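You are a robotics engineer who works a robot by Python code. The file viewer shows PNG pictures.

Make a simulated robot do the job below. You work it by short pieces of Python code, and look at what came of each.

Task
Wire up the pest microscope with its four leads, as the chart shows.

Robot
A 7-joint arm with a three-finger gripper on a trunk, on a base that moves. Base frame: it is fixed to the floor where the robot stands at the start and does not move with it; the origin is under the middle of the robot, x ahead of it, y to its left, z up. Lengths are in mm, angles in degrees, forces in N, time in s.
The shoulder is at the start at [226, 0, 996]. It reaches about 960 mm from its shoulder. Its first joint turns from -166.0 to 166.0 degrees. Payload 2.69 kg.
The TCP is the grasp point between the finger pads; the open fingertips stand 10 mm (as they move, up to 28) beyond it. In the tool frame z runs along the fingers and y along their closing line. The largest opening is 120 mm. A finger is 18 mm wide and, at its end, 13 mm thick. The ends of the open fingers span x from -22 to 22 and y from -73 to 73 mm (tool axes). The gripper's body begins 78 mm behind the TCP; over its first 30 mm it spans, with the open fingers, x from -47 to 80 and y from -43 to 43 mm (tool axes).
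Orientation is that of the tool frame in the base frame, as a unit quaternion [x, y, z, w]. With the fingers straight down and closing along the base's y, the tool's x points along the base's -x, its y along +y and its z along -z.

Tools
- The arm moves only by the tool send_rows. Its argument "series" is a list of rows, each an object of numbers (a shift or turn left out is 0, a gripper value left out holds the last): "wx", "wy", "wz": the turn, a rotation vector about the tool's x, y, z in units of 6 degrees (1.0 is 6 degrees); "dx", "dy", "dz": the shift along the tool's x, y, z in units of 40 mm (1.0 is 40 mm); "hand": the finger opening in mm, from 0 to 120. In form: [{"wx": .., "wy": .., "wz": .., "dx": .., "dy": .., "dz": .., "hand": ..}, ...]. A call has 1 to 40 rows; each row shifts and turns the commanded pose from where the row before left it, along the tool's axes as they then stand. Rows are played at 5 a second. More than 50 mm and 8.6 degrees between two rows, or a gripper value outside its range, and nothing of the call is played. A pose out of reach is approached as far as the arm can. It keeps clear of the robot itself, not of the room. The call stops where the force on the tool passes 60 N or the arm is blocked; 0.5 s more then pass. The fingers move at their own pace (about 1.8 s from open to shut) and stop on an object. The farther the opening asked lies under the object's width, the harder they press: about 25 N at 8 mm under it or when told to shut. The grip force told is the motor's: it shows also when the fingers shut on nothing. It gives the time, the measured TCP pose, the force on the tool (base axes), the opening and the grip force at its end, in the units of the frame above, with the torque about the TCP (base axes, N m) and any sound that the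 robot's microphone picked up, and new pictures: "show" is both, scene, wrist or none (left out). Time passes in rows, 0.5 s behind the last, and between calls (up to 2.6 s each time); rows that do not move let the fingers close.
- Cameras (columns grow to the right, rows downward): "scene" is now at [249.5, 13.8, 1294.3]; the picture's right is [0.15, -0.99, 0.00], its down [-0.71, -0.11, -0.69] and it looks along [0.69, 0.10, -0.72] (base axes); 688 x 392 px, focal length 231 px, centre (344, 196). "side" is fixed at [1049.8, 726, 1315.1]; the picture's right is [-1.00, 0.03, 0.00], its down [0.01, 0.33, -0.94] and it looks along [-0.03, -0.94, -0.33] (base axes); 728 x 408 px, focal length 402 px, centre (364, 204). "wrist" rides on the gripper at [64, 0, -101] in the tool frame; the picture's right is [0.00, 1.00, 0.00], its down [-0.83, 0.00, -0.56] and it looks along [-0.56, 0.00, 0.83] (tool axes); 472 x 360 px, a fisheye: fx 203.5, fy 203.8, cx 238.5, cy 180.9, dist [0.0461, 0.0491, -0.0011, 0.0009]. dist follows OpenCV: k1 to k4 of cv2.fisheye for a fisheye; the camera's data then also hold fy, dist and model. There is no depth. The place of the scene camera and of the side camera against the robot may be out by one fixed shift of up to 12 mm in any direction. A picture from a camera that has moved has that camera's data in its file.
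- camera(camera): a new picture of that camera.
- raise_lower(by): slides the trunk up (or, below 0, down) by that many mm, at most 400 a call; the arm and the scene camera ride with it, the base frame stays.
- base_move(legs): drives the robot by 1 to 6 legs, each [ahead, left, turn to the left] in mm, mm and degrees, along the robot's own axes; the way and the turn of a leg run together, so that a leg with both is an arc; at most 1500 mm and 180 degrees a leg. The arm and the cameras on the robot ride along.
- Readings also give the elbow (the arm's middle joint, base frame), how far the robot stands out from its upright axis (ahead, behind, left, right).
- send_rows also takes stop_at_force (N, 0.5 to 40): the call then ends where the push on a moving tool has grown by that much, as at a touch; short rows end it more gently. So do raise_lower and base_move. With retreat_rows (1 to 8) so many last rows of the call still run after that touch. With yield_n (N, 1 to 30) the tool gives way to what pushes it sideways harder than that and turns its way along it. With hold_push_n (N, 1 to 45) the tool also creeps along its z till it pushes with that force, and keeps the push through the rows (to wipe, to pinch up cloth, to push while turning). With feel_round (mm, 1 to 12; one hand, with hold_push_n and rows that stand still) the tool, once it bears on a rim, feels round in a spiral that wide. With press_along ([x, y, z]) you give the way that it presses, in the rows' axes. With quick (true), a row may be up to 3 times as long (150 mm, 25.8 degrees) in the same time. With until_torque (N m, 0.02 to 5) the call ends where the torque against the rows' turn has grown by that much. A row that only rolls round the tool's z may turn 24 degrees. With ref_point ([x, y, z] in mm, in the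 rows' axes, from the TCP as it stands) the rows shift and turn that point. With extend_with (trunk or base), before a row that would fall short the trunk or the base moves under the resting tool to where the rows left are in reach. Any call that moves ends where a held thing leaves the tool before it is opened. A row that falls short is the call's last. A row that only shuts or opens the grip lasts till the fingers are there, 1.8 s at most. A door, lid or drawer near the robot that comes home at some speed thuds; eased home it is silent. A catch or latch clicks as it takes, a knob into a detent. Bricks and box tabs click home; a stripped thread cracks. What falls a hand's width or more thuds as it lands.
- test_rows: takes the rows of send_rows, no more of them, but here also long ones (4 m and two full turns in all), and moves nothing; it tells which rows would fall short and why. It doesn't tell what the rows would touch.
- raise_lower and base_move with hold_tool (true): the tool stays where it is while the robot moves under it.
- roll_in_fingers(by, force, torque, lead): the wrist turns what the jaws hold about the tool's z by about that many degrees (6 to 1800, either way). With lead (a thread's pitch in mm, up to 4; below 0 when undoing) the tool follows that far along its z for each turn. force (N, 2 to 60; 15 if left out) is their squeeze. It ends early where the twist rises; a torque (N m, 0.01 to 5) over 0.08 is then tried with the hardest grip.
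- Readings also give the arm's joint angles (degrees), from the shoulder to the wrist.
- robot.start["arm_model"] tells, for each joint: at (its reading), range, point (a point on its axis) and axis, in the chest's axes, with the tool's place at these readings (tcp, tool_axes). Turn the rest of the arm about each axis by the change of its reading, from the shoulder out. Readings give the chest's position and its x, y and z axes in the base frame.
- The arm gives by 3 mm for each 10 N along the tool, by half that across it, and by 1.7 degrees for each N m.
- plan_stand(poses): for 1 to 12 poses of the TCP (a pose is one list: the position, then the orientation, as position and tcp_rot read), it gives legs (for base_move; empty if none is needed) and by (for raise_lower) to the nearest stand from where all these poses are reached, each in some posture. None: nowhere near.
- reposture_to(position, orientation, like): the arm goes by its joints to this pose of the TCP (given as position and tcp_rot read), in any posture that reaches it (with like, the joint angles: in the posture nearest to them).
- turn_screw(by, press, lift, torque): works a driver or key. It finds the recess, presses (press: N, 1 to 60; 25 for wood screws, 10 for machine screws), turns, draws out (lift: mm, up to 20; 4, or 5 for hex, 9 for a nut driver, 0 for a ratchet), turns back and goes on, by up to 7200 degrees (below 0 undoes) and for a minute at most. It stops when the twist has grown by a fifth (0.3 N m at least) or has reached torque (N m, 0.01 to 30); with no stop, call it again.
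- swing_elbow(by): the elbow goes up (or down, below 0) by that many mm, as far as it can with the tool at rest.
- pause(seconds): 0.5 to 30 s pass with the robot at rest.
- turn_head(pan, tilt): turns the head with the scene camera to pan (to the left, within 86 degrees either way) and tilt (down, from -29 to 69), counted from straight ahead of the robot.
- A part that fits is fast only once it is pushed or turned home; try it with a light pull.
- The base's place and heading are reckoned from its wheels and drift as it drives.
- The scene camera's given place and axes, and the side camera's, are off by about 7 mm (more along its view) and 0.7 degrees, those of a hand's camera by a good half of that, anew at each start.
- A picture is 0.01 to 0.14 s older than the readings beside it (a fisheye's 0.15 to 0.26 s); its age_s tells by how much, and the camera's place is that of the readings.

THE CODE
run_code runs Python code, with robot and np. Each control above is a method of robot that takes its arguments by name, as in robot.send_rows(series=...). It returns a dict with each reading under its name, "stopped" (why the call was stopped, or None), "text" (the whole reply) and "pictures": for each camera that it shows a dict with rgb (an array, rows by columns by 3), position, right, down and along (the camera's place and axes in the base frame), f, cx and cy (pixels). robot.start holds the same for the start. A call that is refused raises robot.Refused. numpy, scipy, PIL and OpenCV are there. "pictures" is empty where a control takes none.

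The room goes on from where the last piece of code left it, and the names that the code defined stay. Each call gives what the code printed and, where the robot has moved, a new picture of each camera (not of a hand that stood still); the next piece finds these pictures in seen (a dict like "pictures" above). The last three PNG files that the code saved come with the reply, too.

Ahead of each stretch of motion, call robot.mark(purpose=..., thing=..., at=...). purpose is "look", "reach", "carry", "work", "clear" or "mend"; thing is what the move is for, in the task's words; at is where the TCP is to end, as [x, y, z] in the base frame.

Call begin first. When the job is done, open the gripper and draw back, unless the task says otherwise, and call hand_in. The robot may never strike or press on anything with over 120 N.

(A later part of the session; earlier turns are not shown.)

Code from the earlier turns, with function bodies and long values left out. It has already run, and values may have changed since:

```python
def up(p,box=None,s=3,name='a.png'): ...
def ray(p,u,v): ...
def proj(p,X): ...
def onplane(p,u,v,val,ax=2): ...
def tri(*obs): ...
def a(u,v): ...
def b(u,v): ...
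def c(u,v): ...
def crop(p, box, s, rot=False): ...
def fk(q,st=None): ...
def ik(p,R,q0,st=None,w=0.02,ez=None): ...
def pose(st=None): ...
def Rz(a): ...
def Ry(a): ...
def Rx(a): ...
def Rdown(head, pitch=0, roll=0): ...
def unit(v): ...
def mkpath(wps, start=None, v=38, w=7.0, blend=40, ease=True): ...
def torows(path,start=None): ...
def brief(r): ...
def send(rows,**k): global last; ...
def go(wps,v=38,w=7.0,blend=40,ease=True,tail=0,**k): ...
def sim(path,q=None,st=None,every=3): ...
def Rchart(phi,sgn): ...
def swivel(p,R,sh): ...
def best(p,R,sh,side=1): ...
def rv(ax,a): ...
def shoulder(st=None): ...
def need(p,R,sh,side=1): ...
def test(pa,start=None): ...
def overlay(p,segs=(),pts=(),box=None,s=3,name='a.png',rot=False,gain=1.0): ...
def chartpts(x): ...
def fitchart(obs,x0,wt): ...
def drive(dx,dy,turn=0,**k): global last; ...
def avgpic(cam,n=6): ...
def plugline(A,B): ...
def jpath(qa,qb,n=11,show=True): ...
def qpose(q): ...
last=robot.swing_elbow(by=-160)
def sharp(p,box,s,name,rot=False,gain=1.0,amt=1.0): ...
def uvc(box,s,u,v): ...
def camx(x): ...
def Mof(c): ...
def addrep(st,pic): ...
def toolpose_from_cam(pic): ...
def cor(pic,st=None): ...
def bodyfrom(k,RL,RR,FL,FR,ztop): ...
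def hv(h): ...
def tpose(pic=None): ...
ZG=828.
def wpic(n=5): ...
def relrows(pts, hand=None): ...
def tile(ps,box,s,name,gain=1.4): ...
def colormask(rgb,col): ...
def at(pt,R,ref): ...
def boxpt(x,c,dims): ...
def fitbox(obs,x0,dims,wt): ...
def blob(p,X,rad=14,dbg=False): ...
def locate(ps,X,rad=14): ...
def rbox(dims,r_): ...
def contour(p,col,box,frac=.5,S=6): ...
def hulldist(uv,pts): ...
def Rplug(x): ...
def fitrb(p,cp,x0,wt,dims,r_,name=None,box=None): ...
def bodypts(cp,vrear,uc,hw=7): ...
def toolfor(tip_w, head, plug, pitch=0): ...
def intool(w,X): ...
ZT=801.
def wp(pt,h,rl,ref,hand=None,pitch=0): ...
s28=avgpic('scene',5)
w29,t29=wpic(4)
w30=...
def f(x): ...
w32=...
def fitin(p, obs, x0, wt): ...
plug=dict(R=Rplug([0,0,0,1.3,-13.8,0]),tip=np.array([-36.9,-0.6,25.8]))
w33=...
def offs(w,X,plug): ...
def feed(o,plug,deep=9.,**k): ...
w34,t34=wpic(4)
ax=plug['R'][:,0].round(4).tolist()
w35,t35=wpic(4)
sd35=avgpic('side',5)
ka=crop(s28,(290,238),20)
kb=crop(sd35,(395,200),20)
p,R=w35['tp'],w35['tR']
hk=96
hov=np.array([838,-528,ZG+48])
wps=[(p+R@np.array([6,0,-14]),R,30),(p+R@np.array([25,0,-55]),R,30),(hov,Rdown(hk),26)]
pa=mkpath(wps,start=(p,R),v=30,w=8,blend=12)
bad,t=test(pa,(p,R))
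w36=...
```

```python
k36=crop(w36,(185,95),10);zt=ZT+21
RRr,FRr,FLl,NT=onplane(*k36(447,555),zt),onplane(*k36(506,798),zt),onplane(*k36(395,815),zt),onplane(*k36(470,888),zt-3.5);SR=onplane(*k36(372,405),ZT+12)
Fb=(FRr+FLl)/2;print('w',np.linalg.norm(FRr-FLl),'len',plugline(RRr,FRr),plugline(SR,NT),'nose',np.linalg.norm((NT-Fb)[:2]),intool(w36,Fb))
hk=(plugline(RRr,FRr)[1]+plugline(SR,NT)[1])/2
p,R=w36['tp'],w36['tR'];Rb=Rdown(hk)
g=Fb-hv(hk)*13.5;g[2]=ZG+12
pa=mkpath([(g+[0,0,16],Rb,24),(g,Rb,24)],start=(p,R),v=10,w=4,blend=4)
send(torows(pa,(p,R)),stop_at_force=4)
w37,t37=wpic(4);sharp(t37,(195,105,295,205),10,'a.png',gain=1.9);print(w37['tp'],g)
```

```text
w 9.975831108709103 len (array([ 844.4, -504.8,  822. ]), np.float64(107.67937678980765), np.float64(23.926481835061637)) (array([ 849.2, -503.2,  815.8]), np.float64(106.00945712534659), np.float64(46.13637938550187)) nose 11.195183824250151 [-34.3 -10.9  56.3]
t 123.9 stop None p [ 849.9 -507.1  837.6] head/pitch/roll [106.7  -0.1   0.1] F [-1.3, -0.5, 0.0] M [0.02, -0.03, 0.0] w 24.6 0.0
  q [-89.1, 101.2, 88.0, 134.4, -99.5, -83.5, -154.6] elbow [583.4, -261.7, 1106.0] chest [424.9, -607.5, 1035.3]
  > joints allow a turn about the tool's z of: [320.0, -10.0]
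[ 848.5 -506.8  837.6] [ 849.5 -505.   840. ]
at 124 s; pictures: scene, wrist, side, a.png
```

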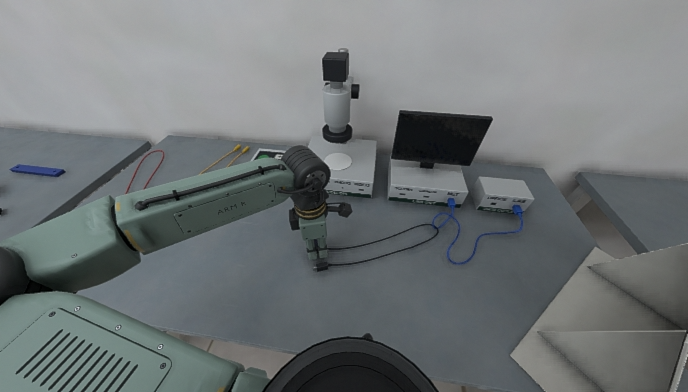

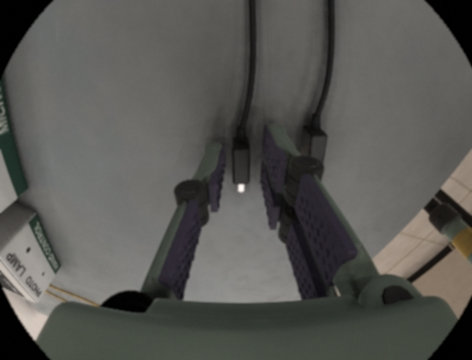

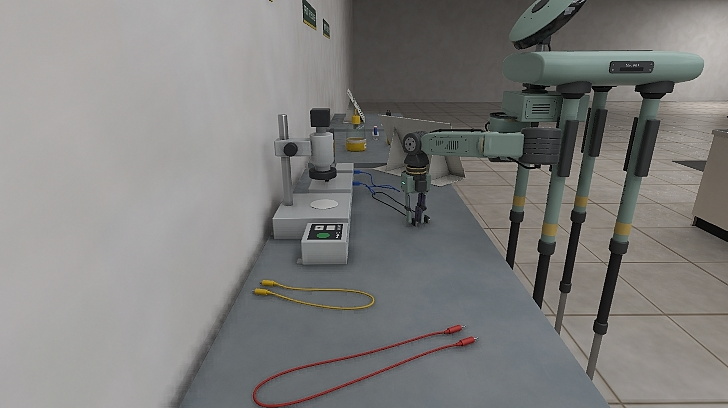

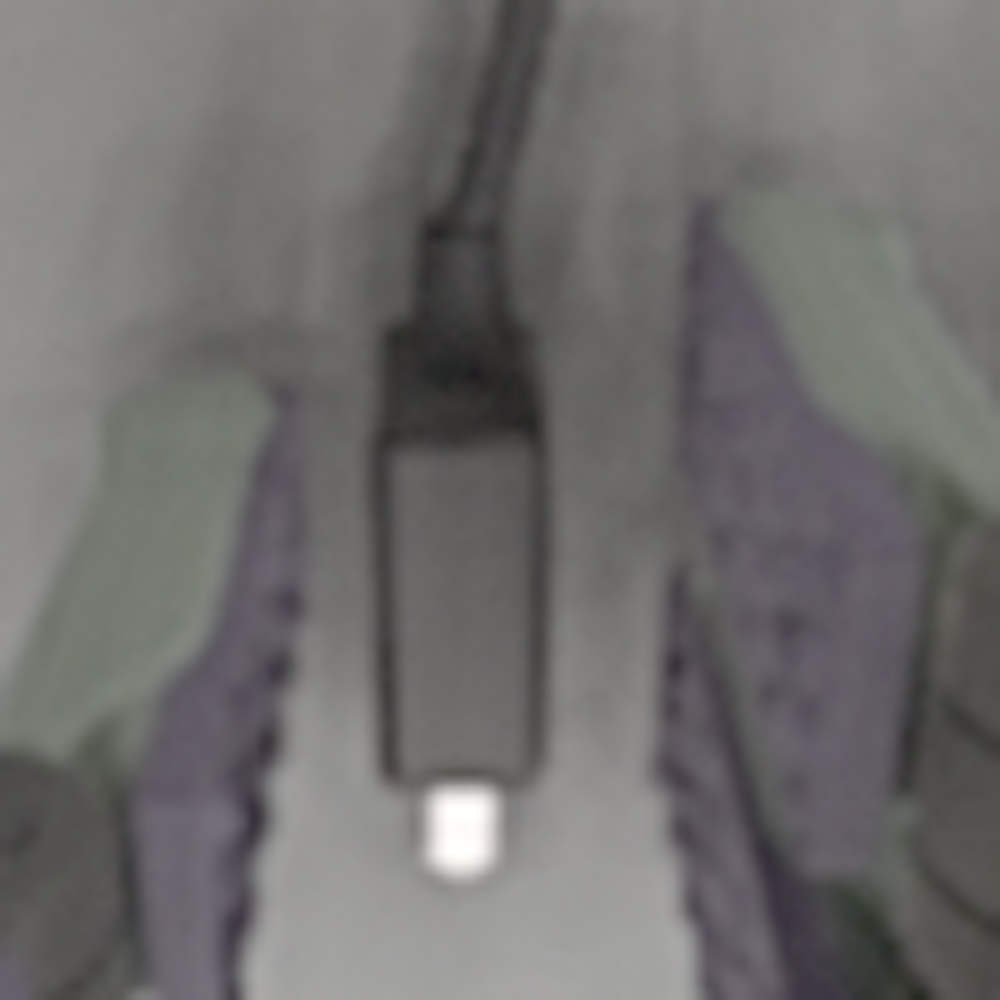

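```python
import inspect
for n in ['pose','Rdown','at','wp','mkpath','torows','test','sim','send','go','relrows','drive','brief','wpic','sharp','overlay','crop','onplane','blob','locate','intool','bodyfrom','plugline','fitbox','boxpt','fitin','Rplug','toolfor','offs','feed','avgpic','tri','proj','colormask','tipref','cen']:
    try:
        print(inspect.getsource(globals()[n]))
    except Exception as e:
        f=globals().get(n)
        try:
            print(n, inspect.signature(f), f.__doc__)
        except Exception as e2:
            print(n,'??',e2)
print(pose())
```

```text
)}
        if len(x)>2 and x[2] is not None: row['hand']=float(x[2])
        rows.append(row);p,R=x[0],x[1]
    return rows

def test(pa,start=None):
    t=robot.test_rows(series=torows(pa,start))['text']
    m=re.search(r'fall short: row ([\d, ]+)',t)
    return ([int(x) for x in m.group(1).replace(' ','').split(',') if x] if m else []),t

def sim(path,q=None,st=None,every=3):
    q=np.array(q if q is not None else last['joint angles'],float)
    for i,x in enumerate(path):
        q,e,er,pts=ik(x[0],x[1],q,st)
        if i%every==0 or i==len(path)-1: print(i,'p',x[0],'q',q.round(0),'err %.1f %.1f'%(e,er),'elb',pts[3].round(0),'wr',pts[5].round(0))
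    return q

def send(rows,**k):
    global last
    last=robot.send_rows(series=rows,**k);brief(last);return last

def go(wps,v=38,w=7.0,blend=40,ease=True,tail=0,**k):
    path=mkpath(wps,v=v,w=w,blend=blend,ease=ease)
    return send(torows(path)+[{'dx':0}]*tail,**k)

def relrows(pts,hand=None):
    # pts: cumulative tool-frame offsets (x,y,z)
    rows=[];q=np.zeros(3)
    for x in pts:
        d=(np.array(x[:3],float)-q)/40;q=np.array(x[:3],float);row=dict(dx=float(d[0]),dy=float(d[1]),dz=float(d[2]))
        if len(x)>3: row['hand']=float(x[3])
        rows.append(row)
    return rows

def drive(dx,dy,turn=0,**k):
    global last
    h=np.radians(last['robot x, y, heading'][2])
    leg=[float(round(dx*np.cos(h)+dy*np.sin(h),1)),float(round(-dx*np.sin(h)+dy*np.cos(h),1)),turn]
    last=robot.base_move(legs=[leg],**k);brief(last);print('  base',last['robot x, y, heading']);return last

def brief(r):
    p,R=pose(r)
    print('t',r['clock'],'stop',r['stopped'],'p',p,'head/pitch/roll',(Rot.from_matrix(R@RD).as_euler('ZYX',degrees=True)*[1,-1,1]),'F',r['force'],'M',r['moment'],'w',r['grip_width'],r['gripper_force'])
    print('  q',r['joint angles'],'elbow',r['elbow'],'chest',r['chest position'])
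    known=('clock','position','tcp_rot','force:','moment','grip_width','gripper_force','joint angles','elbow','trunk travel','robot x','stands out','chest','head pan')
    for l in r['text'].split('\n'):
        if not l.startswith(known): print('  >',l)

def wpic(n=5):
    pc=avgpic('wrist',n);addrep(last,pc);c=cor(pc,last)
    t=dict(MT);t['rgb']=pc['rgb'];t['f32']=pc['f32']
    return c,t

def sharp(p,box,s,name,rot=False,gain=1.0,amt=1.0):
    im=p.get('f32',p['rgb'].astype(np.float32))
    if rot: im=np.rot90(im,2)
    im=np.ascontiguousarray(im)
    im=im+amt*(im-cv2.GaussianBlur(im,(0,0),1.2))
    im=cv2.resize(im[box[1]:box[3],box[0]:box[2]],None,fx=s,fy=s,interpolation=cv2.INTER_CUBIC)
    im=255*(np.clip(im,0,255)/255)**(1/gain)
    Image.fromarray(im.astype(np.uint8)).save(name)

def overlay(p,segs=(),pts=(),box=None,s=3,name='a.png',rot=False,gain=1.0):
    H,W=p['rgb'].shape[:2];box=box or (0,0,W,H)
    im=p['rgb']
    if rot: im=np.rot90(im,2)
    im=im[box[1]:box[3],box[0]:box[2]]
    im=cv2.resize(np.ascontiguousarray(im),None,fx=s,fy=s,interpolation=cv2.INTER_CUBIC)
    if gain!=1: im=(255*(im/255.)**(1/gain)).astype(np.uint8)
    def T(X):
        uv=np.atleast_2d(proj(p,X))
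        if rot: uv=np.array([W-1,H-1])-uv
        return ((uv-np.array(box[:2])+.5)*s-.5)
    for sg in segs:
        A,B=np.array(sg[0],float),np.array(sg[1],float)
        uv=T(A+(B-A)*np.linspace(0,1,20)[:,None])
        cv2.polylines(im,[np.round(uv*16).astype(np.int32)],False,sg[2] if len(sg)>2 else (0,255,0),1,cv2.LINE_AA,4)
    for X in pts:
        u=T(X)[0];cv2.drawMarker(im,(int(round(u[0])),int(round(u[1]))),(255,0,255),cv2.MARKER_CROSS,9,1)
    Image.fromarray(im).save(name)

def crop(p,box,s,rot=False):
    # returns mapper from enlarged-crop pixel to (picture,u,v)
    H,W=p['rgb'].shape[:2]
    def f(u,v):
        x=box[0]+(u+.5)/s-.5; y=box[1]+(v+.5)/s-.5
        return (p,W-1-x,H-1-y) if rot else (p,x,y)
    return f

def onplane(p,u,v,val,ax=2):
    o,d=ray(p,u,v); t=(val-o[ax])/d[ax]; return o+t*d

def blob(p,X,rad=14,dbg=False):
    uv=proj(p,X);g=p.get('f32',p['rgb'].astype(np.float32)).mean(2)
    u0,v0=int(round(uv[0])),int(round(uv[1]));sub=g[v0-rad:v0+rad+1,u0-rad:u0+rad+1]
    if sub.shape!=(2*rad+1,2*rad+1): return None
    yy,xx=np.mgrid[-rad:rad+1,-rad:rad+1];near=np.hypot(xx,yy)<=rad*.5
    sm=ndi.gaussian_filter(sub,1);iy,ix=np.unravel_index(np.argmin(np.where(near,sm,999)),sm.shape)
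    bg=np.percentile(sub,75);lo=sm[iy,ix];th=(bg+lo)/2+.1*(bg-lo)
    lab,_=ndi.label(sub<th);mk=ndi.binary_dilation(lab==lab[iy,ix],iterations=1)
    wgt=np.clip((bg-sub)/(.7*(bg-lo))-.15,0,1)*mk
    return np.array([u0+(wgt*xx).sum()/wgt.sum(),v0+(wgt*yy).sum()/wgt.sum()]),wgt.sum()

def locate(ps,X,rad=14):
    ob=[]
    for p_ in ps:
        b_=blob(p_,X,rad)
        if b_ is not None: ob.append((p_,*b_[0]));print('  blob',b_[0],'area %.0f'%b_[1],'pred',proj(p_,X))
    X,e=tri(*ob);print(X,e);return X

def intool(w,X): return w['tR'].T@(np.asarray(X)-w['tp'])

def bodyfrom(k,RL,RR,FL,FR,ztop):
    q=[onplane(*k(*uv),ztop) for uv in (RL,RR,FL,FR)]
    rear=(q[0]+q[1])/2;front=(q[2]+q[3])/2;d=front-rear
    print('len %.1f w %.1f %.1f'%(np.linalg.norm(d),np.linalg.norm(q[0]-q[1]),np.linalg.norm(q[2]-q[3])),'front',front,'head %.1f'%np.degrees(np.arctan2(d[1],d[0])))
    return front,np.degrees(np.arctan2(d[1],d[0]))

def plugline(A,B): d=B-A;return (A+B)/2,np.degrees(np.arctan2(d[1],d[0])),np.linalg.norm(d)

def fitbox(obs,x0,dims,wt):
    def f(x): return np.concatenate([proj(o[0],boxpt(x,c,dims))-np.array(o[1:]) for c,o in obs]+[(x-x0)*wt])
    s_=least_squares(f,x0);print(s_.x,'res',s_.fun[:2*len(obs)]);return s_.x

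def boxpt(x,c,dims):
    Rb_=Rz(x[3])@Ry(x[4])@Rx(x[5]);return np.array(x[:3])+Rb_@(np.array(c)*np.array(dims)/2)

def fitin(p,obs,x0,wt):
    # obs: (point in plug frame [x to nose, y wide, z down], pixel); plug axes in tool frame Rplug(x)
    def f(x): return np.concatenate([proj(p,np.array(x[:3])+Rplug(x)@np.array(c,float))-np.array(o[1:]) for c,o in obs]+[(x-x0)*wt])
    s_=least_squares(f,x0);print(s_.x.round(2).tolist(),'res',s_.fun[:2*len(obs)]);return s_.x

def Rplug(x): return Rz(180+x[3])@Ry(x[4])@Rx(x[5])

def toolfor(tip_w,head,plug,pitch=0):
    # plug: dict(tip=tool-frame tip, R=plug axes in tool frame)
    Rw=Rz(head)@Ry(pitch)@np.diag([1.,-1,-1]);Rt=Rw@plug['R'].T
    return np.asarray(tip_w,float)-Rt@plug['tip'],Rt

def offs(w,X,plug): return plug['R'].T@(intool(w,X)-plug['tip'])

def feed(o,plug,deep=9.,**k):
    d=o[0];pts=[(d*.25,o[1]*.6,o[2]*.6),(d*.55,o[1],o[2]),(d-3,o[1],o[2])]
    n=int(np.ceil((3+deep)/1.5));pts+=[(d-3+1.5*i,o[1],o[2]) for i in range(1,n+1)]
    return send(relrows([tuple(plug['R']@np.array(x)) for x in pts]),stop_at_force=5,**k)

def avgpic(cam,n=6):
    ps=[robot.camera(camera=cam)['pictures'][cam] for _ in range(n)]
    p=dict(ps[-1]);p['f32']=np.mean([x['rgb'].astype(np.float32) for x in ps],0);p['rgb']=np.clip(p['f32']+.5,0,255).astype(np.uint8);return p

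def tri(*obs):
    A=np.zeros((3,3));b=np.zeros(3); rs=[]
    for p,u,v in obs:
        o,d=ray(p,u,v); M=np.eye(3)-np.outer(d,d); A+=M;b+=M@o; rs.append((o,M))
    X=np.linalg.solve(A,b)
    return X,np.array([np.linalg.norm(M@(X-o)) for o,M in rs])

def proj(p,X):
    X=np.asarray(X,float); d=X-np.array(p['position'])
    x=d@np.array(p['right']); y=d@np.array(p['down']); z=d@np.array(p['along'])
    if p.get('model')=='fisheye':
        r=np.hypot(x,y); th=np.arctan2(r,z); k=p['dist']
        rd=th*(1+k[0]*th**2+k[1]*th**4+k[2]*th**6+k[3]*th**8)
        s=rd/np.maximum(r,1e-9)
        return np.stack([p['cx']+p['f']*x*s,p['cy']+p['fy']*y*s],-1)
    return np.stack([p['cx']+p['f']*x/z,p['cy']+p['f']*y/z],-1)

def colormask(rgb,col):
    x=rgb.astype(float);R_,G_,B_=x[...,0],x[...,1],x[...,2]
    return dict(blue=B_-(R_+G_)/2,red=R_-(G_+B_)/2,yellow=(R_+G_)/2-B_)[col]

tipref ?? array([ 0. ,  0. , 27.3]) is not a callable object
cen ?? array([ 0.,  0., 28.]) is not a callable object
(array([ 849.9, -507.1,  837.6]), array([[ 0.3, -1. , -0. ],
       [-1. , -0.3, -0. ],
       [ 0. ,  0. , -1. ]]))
at 124 s; pictures: none, as the robot has not moved
```

```python
w,t=wpic(5)
sharp(t,(0,0,472,360),2,'a.png',gain=1.3)
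sc=avgpic('scene',5);sharp(sc,(100,30,588,330),3,'b.png',gain=1.2)
sd=avgpic('side',5);sharp(sd,(150,100,600,380),3,'c.png',gain=1.2)
print(last['text'])
```

```text
clock: 123.9
position: [849.9, -507.1, 837.6]
tcp_rot: [0.802, -0.597, 0.0, 0.001]
force: [-1.3, -0.5, 0.0]
moment: [0.02, -0.03, 0.0]
grip_width: 24.6
gripper_force: 0.0
joint angles: [-89.1, 101.2, 88.0, 134.4, -99.5, -83.5, -154.6]
elbow: [583.4, -261.7, 1106.0]
joints allow a turn about the tool's z of: [320.0, -10.0]
trunk travel left (down, up): [-614.0, -1.0]
robot x, y, heading: [301.7, -600.4, -2.9]
stands out: [596.0, 306.0, 426.0, 306.0]
chest position: [424.9, -607.5, 1035.3]
chest axes: [[0.9986, -0.0527, 0.0], [0.0527, 0.9986, 0.0], [0.0, 0.0, 1.0]]
head pan, tilt: [8.4, 46.1]
at 124 s; pictures: a.png, b.png, c.png
```

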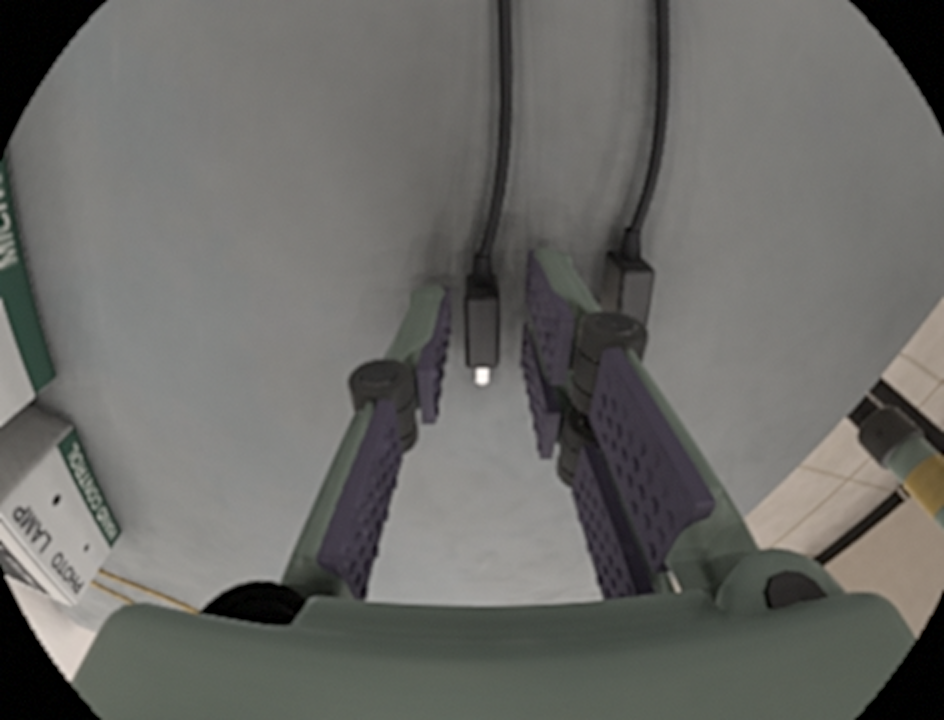

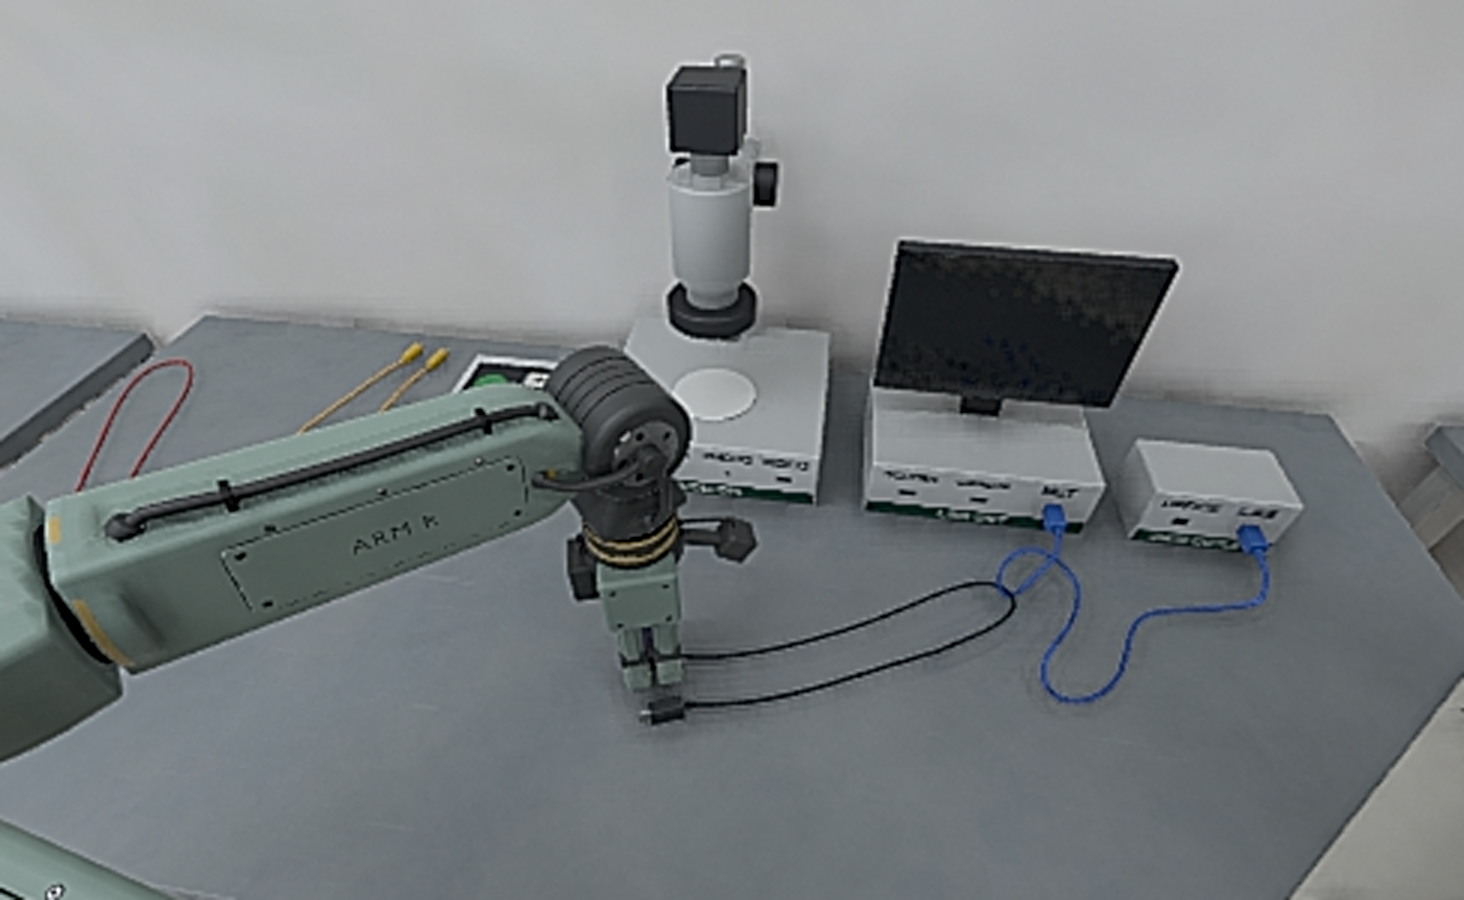

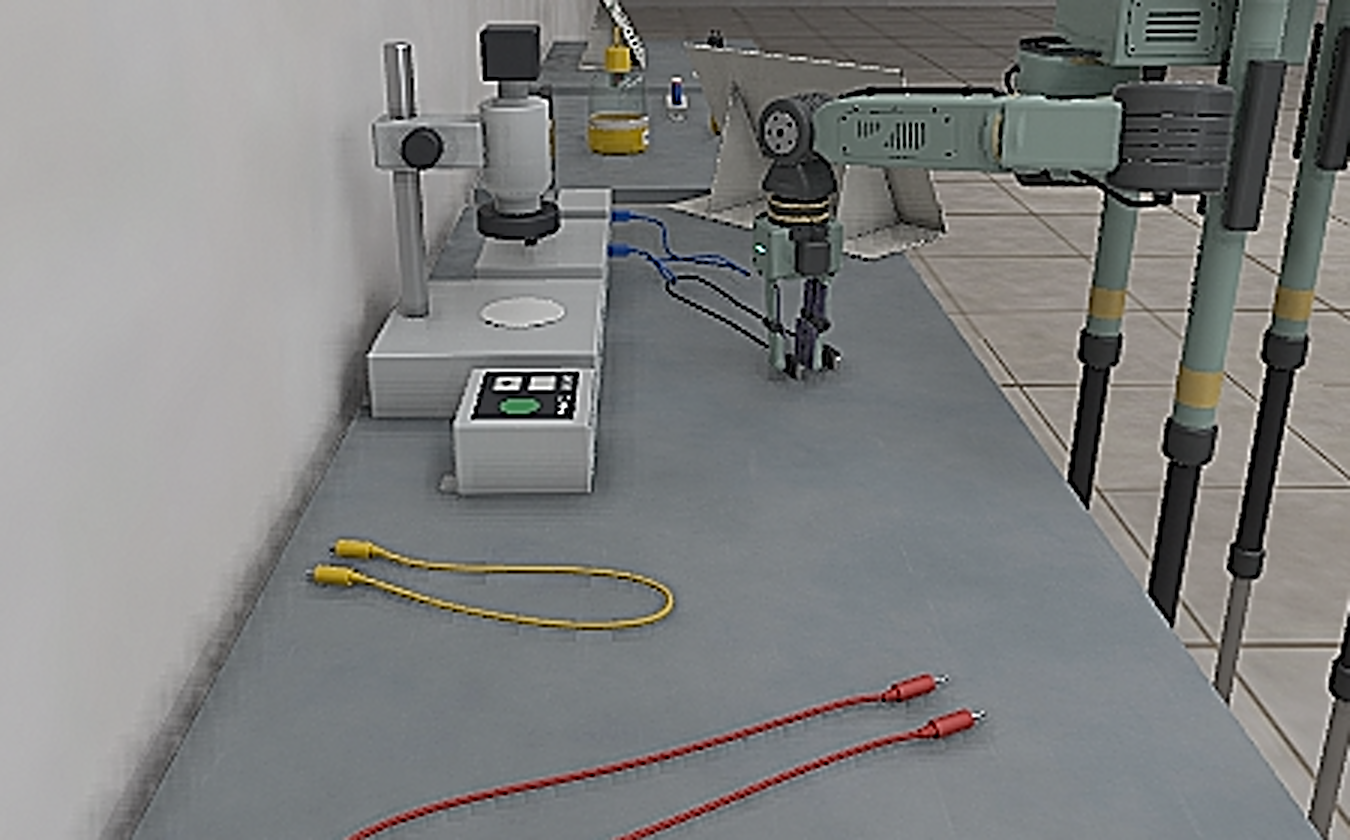

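```python
p,R=pose()
robot.mark(purpose='reach',thing='black lead, first plug',at=p.round().tolist())
send([{'hand':0}])
w38,t38=wpic(5)
sharp(t38,(170,90,350,240),5,'a.png',gain=1.5)
```

```text
t 124.7 stop None p [ 849.8 -507.2  837.6] head/pitch/roll [106.7  -0.1   0.1] F [-0.3, -0.2, 0.1] M [0.01, -0.01, 0.02] w 11.8 25.2
  q [-89.1, 101.2, 88.0, 134.4, -99.5, -83.5, -154.6] elbow [583.4, -261.7, 1106.0] chest [424.8, -607.5, 1035.3]
  > mean force: [0.2, 0.18, 0.38]
  > joints allow a turn about the tool's z of: [320.0, -10.0]
at 125 s; pictures: scene, wrist, side, a.png
```

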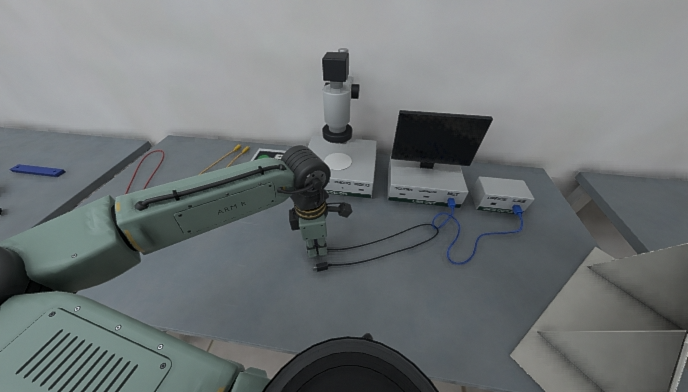

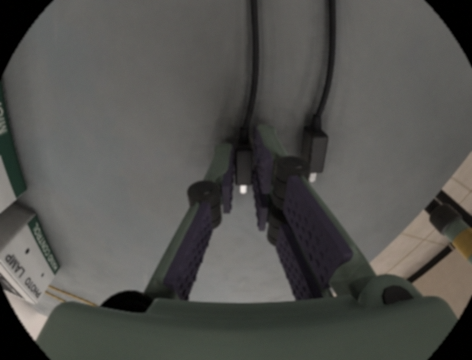

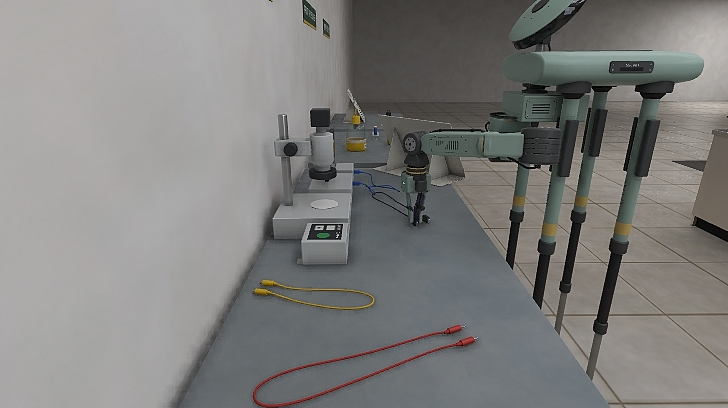

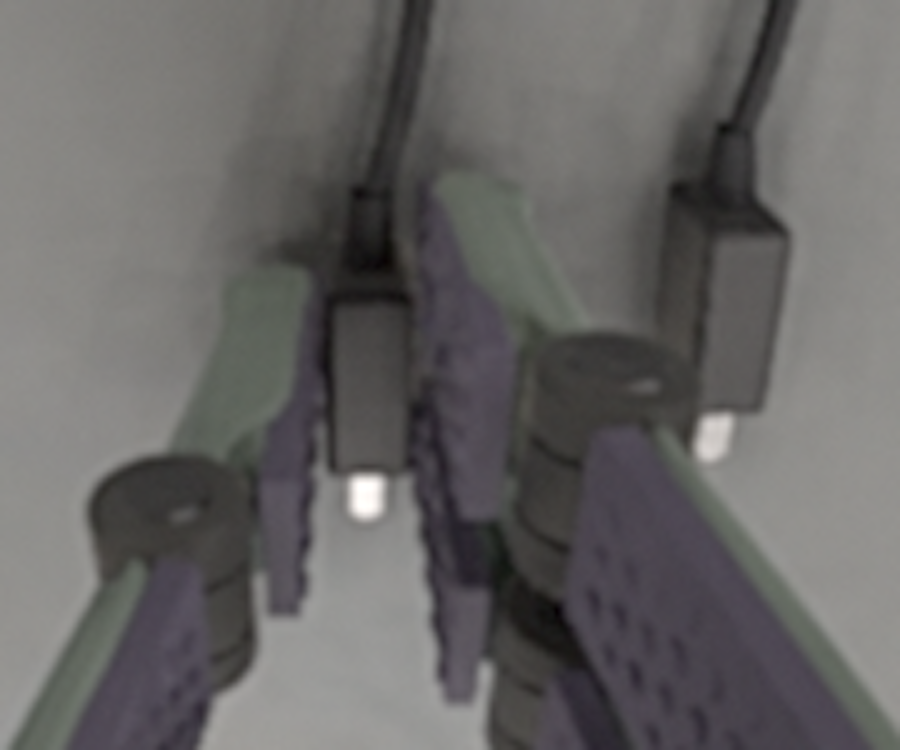

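```python
cen=np.array([-2,0,27.])
p,R=pose();c0=p+R@cen;print(c0)
wps=[wp((c0[0],c0[1],ZT+30),104,8,cen),wp((845,-512,ZT+42),88,40,cen),wp((858,-528,ZT+42),62,64,cen),wp((905,-570,ZT+40),25,65,cen),wp((950,-610,ZT+36),-5,65,cen)]
pa=mkpath(wps);print(len(pa),test(pa)[0])
q=np.array(last['joint angles'],float)
for i,x in enumerate(pa):
    q,e,er,pts=ik(x[0],x[1],q)
    body=[x[0]+x[1]@np.array([a,b,-78]) for a in(-47,80) for b in (-43,43)]
    if i%2==0 or i==len(pa)-1: print(i,x[0].round(),q.round(),'err %.1f'%e,'elb',pts[3].round(),'wr',pts[5].round(),'low %.0f'%(min(b[2] for b in body)-ZT))
```

```text
[ 849.2 -505.3  810.6]
23 []
0 [ 851. -507.  843.] [ -88.  102.   87.  133. -102.  -85. -153.] err 0.0 elb [ 590. -265. 1109.] wr [ 859. -505. 1078.] low 118
2 [ 855. -508.  858.] [ -82.  102.   88.  124. -111.  -93. -146.] err 0.0 elb [ 625. -274. 1111.] wr [ 907. -500. 1088.] low 123
4 [ 858. -511.  861.] [ -74.  101.   91.  114. -118. -102. -139.] err 0.0 elb [ 671. -289. 1104.] wr [ 960. -506. 1073.] low 110
6 [ 862. -515.  863.] [ -67.  100.   95.  106. -123. -111. -133.] err 0.0 elb [ 714. -310. 1093.] wr [1006. -520. 1049.] low 96
8 [ 868. -523.  861.] [ -57.  105.  106.  100. -127. -114. -124.] err 0.0 elb [ 760. -352. 1120.] wr [1039. -559. 1018.] low 78
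10 [ 874. -534.  857.] [ -43.  112.  121.   95. -132. -114. -111.] err 0.0 elb [ 804. -415. 1154.] wr [1059. -607.  984.] low 60
12 [ 883. -548.  855.] [ -31.  116.  132.   94. -132. -114. -100.] err 0.0 elb [ 832. -478. 1170.] wr [1061. -661.  959.] low 49
14 [ 896. -567.  854.] [ -25.  116.  132.   96. -126. -114.  -95.] err 0.0 elb [ 843. -513. 1174.] wr [1043. -720.  955.] low 47
16 [ 909. -586.  853.] [ -20.  117.  132.   99. -118. -114.  -91.] err 0.0 elb [ 850. -540. 1176.] wr [1015. -771.  953.] low 46
18 [ 923. -606.  851.] [ -16.  117.  131.  103. -110. -113.  -86.] err 0.0 elb [ 852. -562. 1180.] wr [ 982. -811.  951.] low 44
20 [ 938. -625.  849.] [ -13.  118.  130.  107. -102. -111.  -81.] err 0.0 elb [ 852. -580. 1185.] wr [ 946. -838.  949.] low 42
22 [ 946. -634.  848.] [ -12.  119.  130.  109.  -98. -110.  -79.] err 0.0 elb [ 851. -588. 1188.] wr [ 927. -847.  948.] low 41
at 125 s; pictures: scene, wrist, side
```

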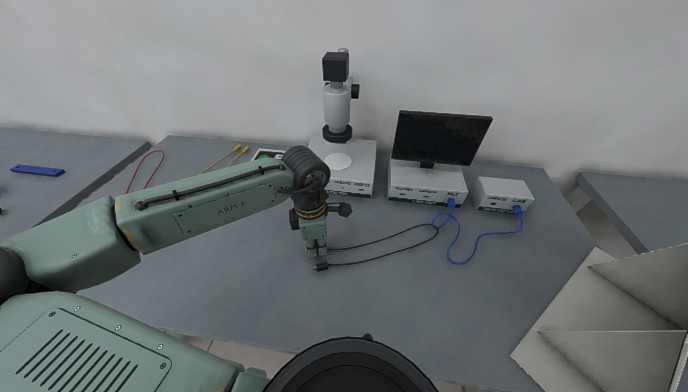

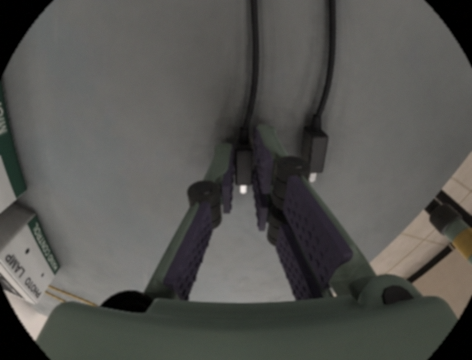

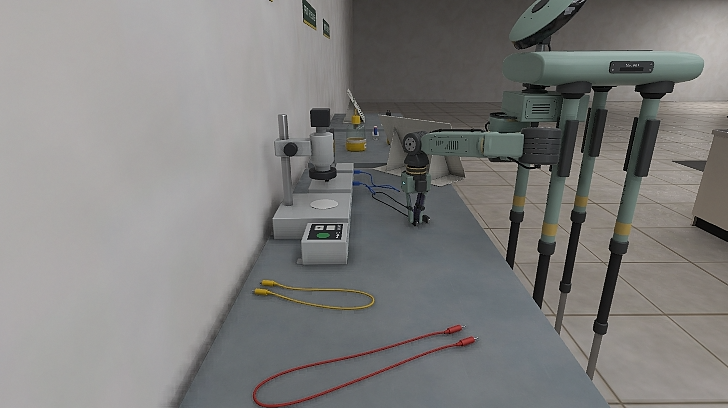

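```python
wps=[wp((c0[0]-4,c0[1],ZT+32),104,8,cen),wp((826,-512,ZT+46),88,38,cen),wp((835,-528,ZT+46),62,61,cen),wp((888,-570,ZT+42),27,65,cen),wp((950,-610,ZT+36),-5,65,cen)]
pa=mkpath(wps);bad=test(pa)[0];print(len(pa),bad)
q=np.array(last['joint angles'],float);dm=[]
for i,x in enumerate(pa):
    q,e,er,pts=ik(x[0],x[1],q);dm.append((np.hypot(pts[5][0]-1140,pts[5][1]+520),pts[5][0]))
dm=np.array(dm);print(dm[:,0].min(),dm[:,1].max())
if not bad and dm[:,0].min()>125:
    robot.mark(purpose='carry',thing='black lead, first plug',at=wps[-1][0].round().tolist())
    send(torows(pa))
    w39,t39=wpic(5);sharp(t39,(0,0,472,360),2,'a.png',gain=1.4)
    sc=avgpic('scene',5);sharp(sc,(280,130,560,300),5,'b.png',gain=1.2)
```

```text
23 []
133.20973698439283 1035.0174032423483
t 129.8 stop None p [ 946.5 -633.6  849. ] head/pitch/roll [-4.9  0.4 65.3] F [-0.4, 0.4, -0.4] M [-0.02, -0.01, -0.01] w 11.8 24.9
  q [-14.1, 116.1, 127.5, 109.2, -95.6, -112.9, -79.8] elbow [854.0, -572.4, 1175.3] chest [425.3, -607.3, 1037.7]
  > joints allow a turn about the tool's z of: [250.0, -90.0]
at 130 s; pictures: scene, wrist, side, a.png, b.png
```

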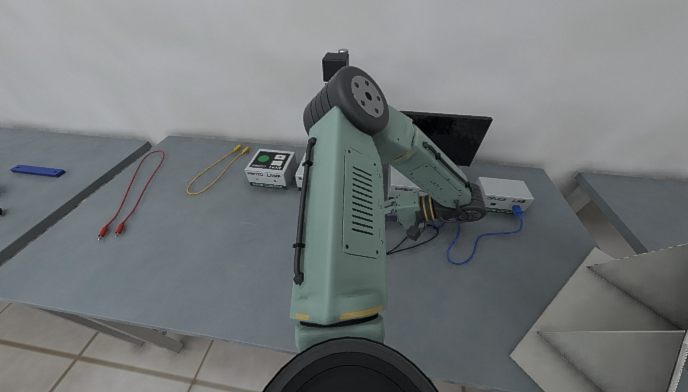

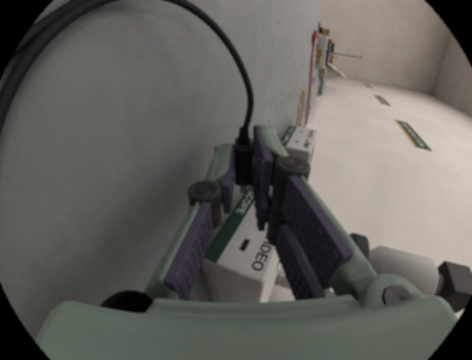

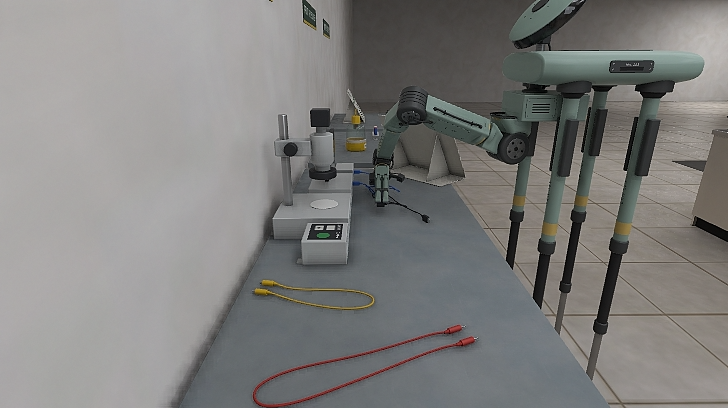

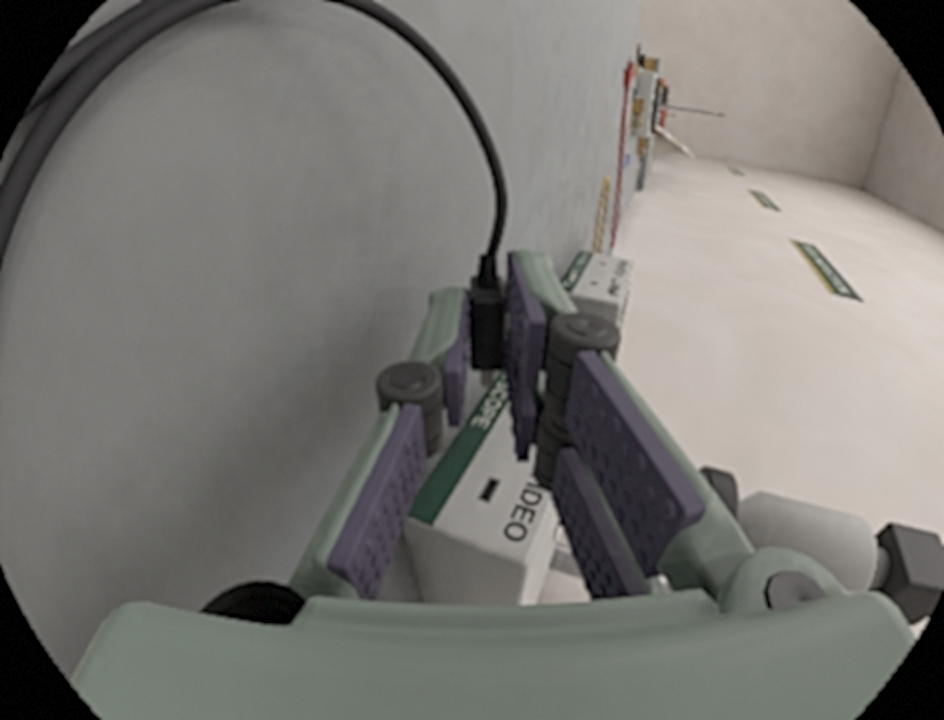

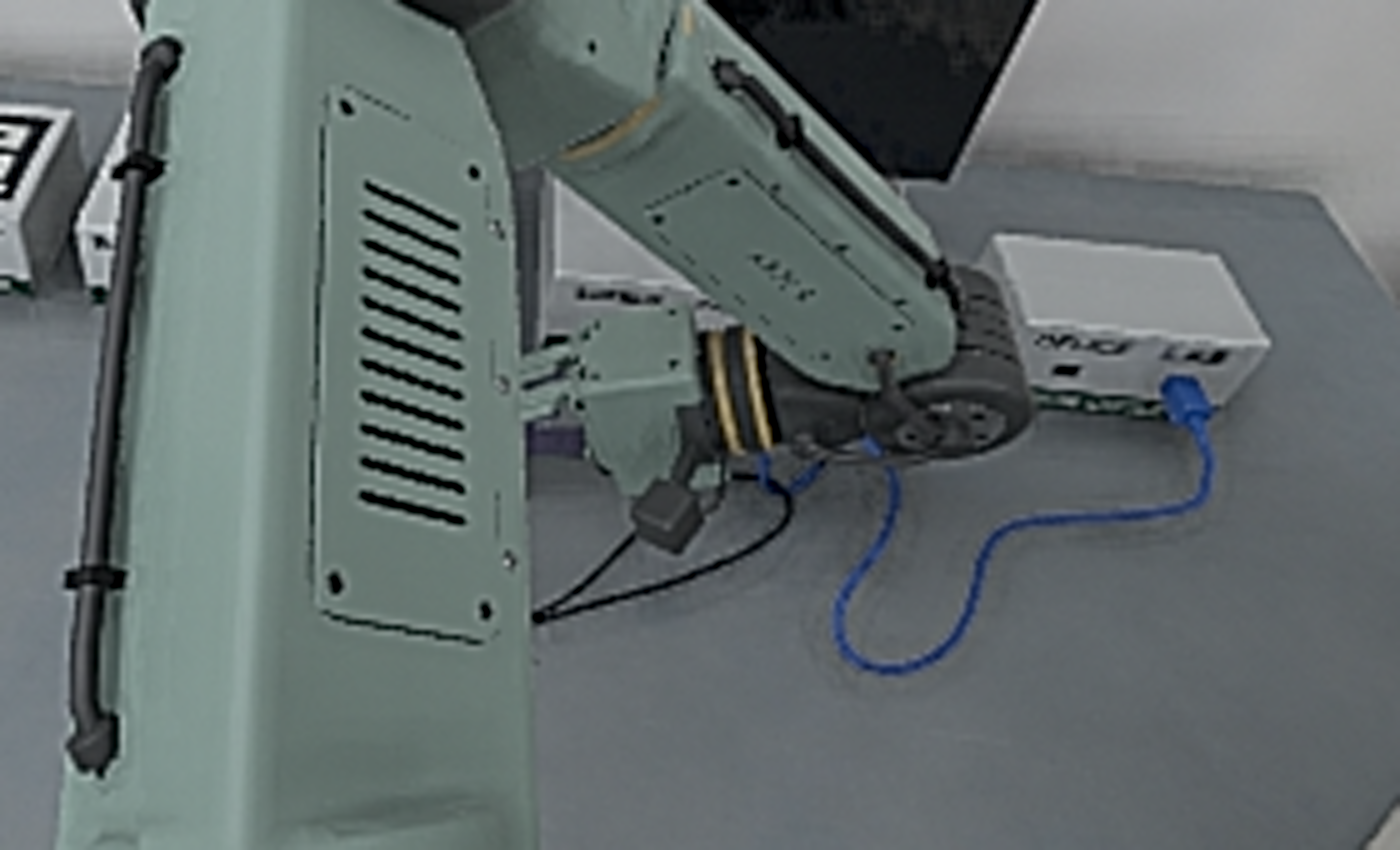

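```python
p,R=pose()
zt=ZT+2.5+(10.5+13)*np.sin(np.radians(65))+27.3*np.cos(np.radians(65))
print(zt)
P1=np.array([p[0],p[1],zt])
robot.mark(purpose='carry',thing='black lead, first plug (laid flat for a flat grip)',at=P1.round().tolist())
r=go([(P1,R)],v=6,stop_at_force=6)
if r['stopped'] is None:
    p,R=pose();side=-hv(-5+90)
    robot.mark(purpose='clear',thing='black lead, first plug',at=(p+side*26).round().tolist())
    send([{'hand':21}])
    r=go([(p+side*26,R)],v=8,stop_at_force=6)
    w40,t40=wpic(5);sharp(t40,(100,20,372,260),4,'a.png',gain=1.4)
```

```text
836.3357115408825
t 131.1 stop None p [ 945.  -633.3  835.4] head/pitch/roll [-4.9  0.1 65.4] F [0.3, -0.1, -1.3] M [0.01, 0.02, -0.01] w 11.8 24.7
  q [-13.1, 114.9, 128.9, 108.5, -95.3, -112.0, -80.6] elbow [860.3, -582.1, 1168.4] chest [425.2, -607.3, 1037.3]
  > joints allow a turn about the tool's z of: [250.0, -90.0]
t 131.7 stop None p [ 945.  -633.3  835.4] head/pitch/roll [-4.8  0.3 65.4] F [0.0, 0.0, 0.6] M [0.02, -0.01, 0.0] w 21.4 0.1
  q [-13.2, 115.0, 128.9, 108.5, -95.3, -112.0, -80.6] elbow [860.3, -582.1, 1168.4] chest [425.2, -607.3, 1037.3]
  > mean force: [0.02, -0.2, 0.01]
  > joints allow a turn about the tool's z of: [250.0, -90.0]
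t 133.8 stop None p [ 942.3 -658.9  836.5] head/pitch/roll [-4.8  0.3 65.4] F [0.0, 0.0, 0.1] M [-0.02, -0.01, -0.01] w 21.4 0.1
  q [-10.3, 113.6, 127.8, 106.2, -96.9, -114.0, -81.5] elbow [864.7, -598.8, 1162.1] chest [425.2, -607.3, 1037.3]
  > joints allow a turn about the tool's z of: [250.0, -90.0]
at 134 s; pictures: scene, wrist, side, a.png
```

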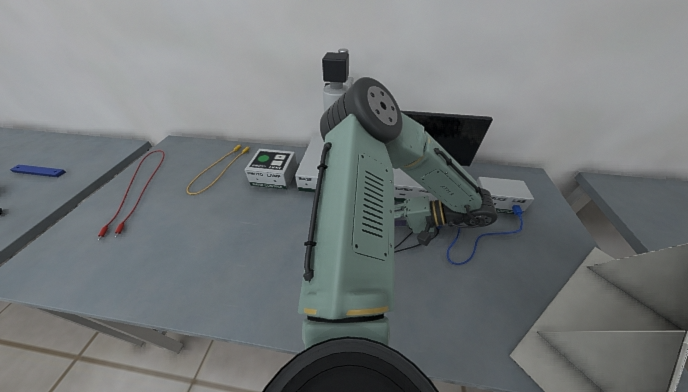

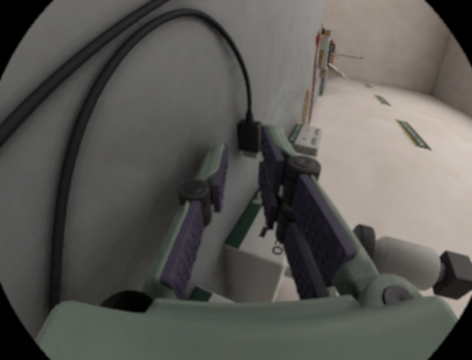

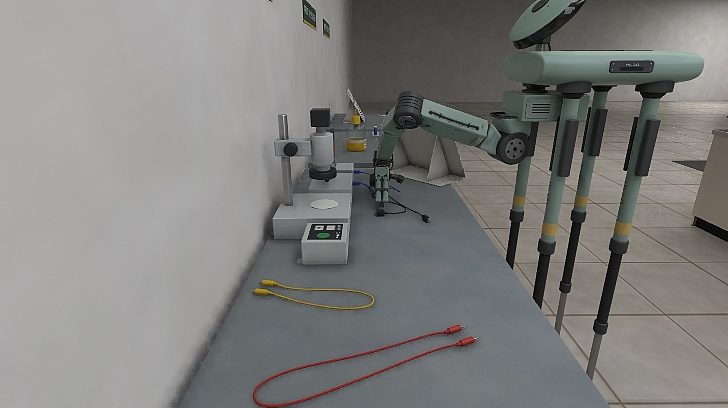

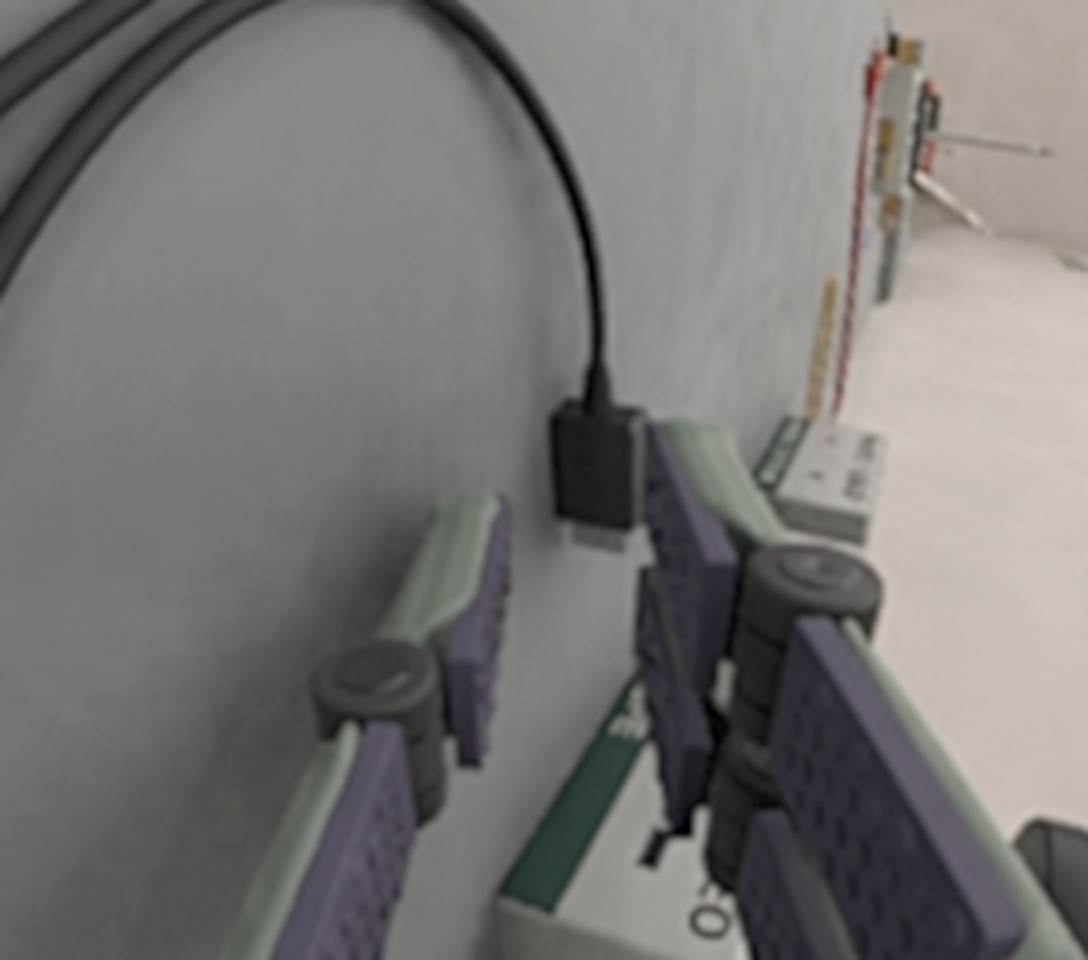

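```python
sharp(t40,(225,100,275,165),16,'a.png',gain=1.8)
k=crop(w40,(100,20),4)
dims=(26,21,10.5)
# plug axes: x nose, y left (wide), z up when flat; roll +90 => y up, z toward -Y(world, camera side)
obs=[((-1,-1,1),k(553,413)),((-1,1,1),k(634,425)),((1,-1,1),k(557,520)),((1,1,1),k(630,530)),((-1,1,-1),k(645,410))]
x=fitbox(obs,np.array([950,-605,ZT+11,-5,0,80.]),dims,np.array([.01,.01,.3,.01,.05,.01]))
sd=avgpic('side',6);sharp(sd,(350,170,450,235),12,'b.png',gain=1.4)
```

```text
[ 959.1 -577.9  807.5   -6.5   -4.5   94.9] res [-0.9  0.4 -0.5 -0.5 -0.5 -0.5  0.8  0.2  1.4  0.5]
at 134 s; pictures: a.png, b.png
```

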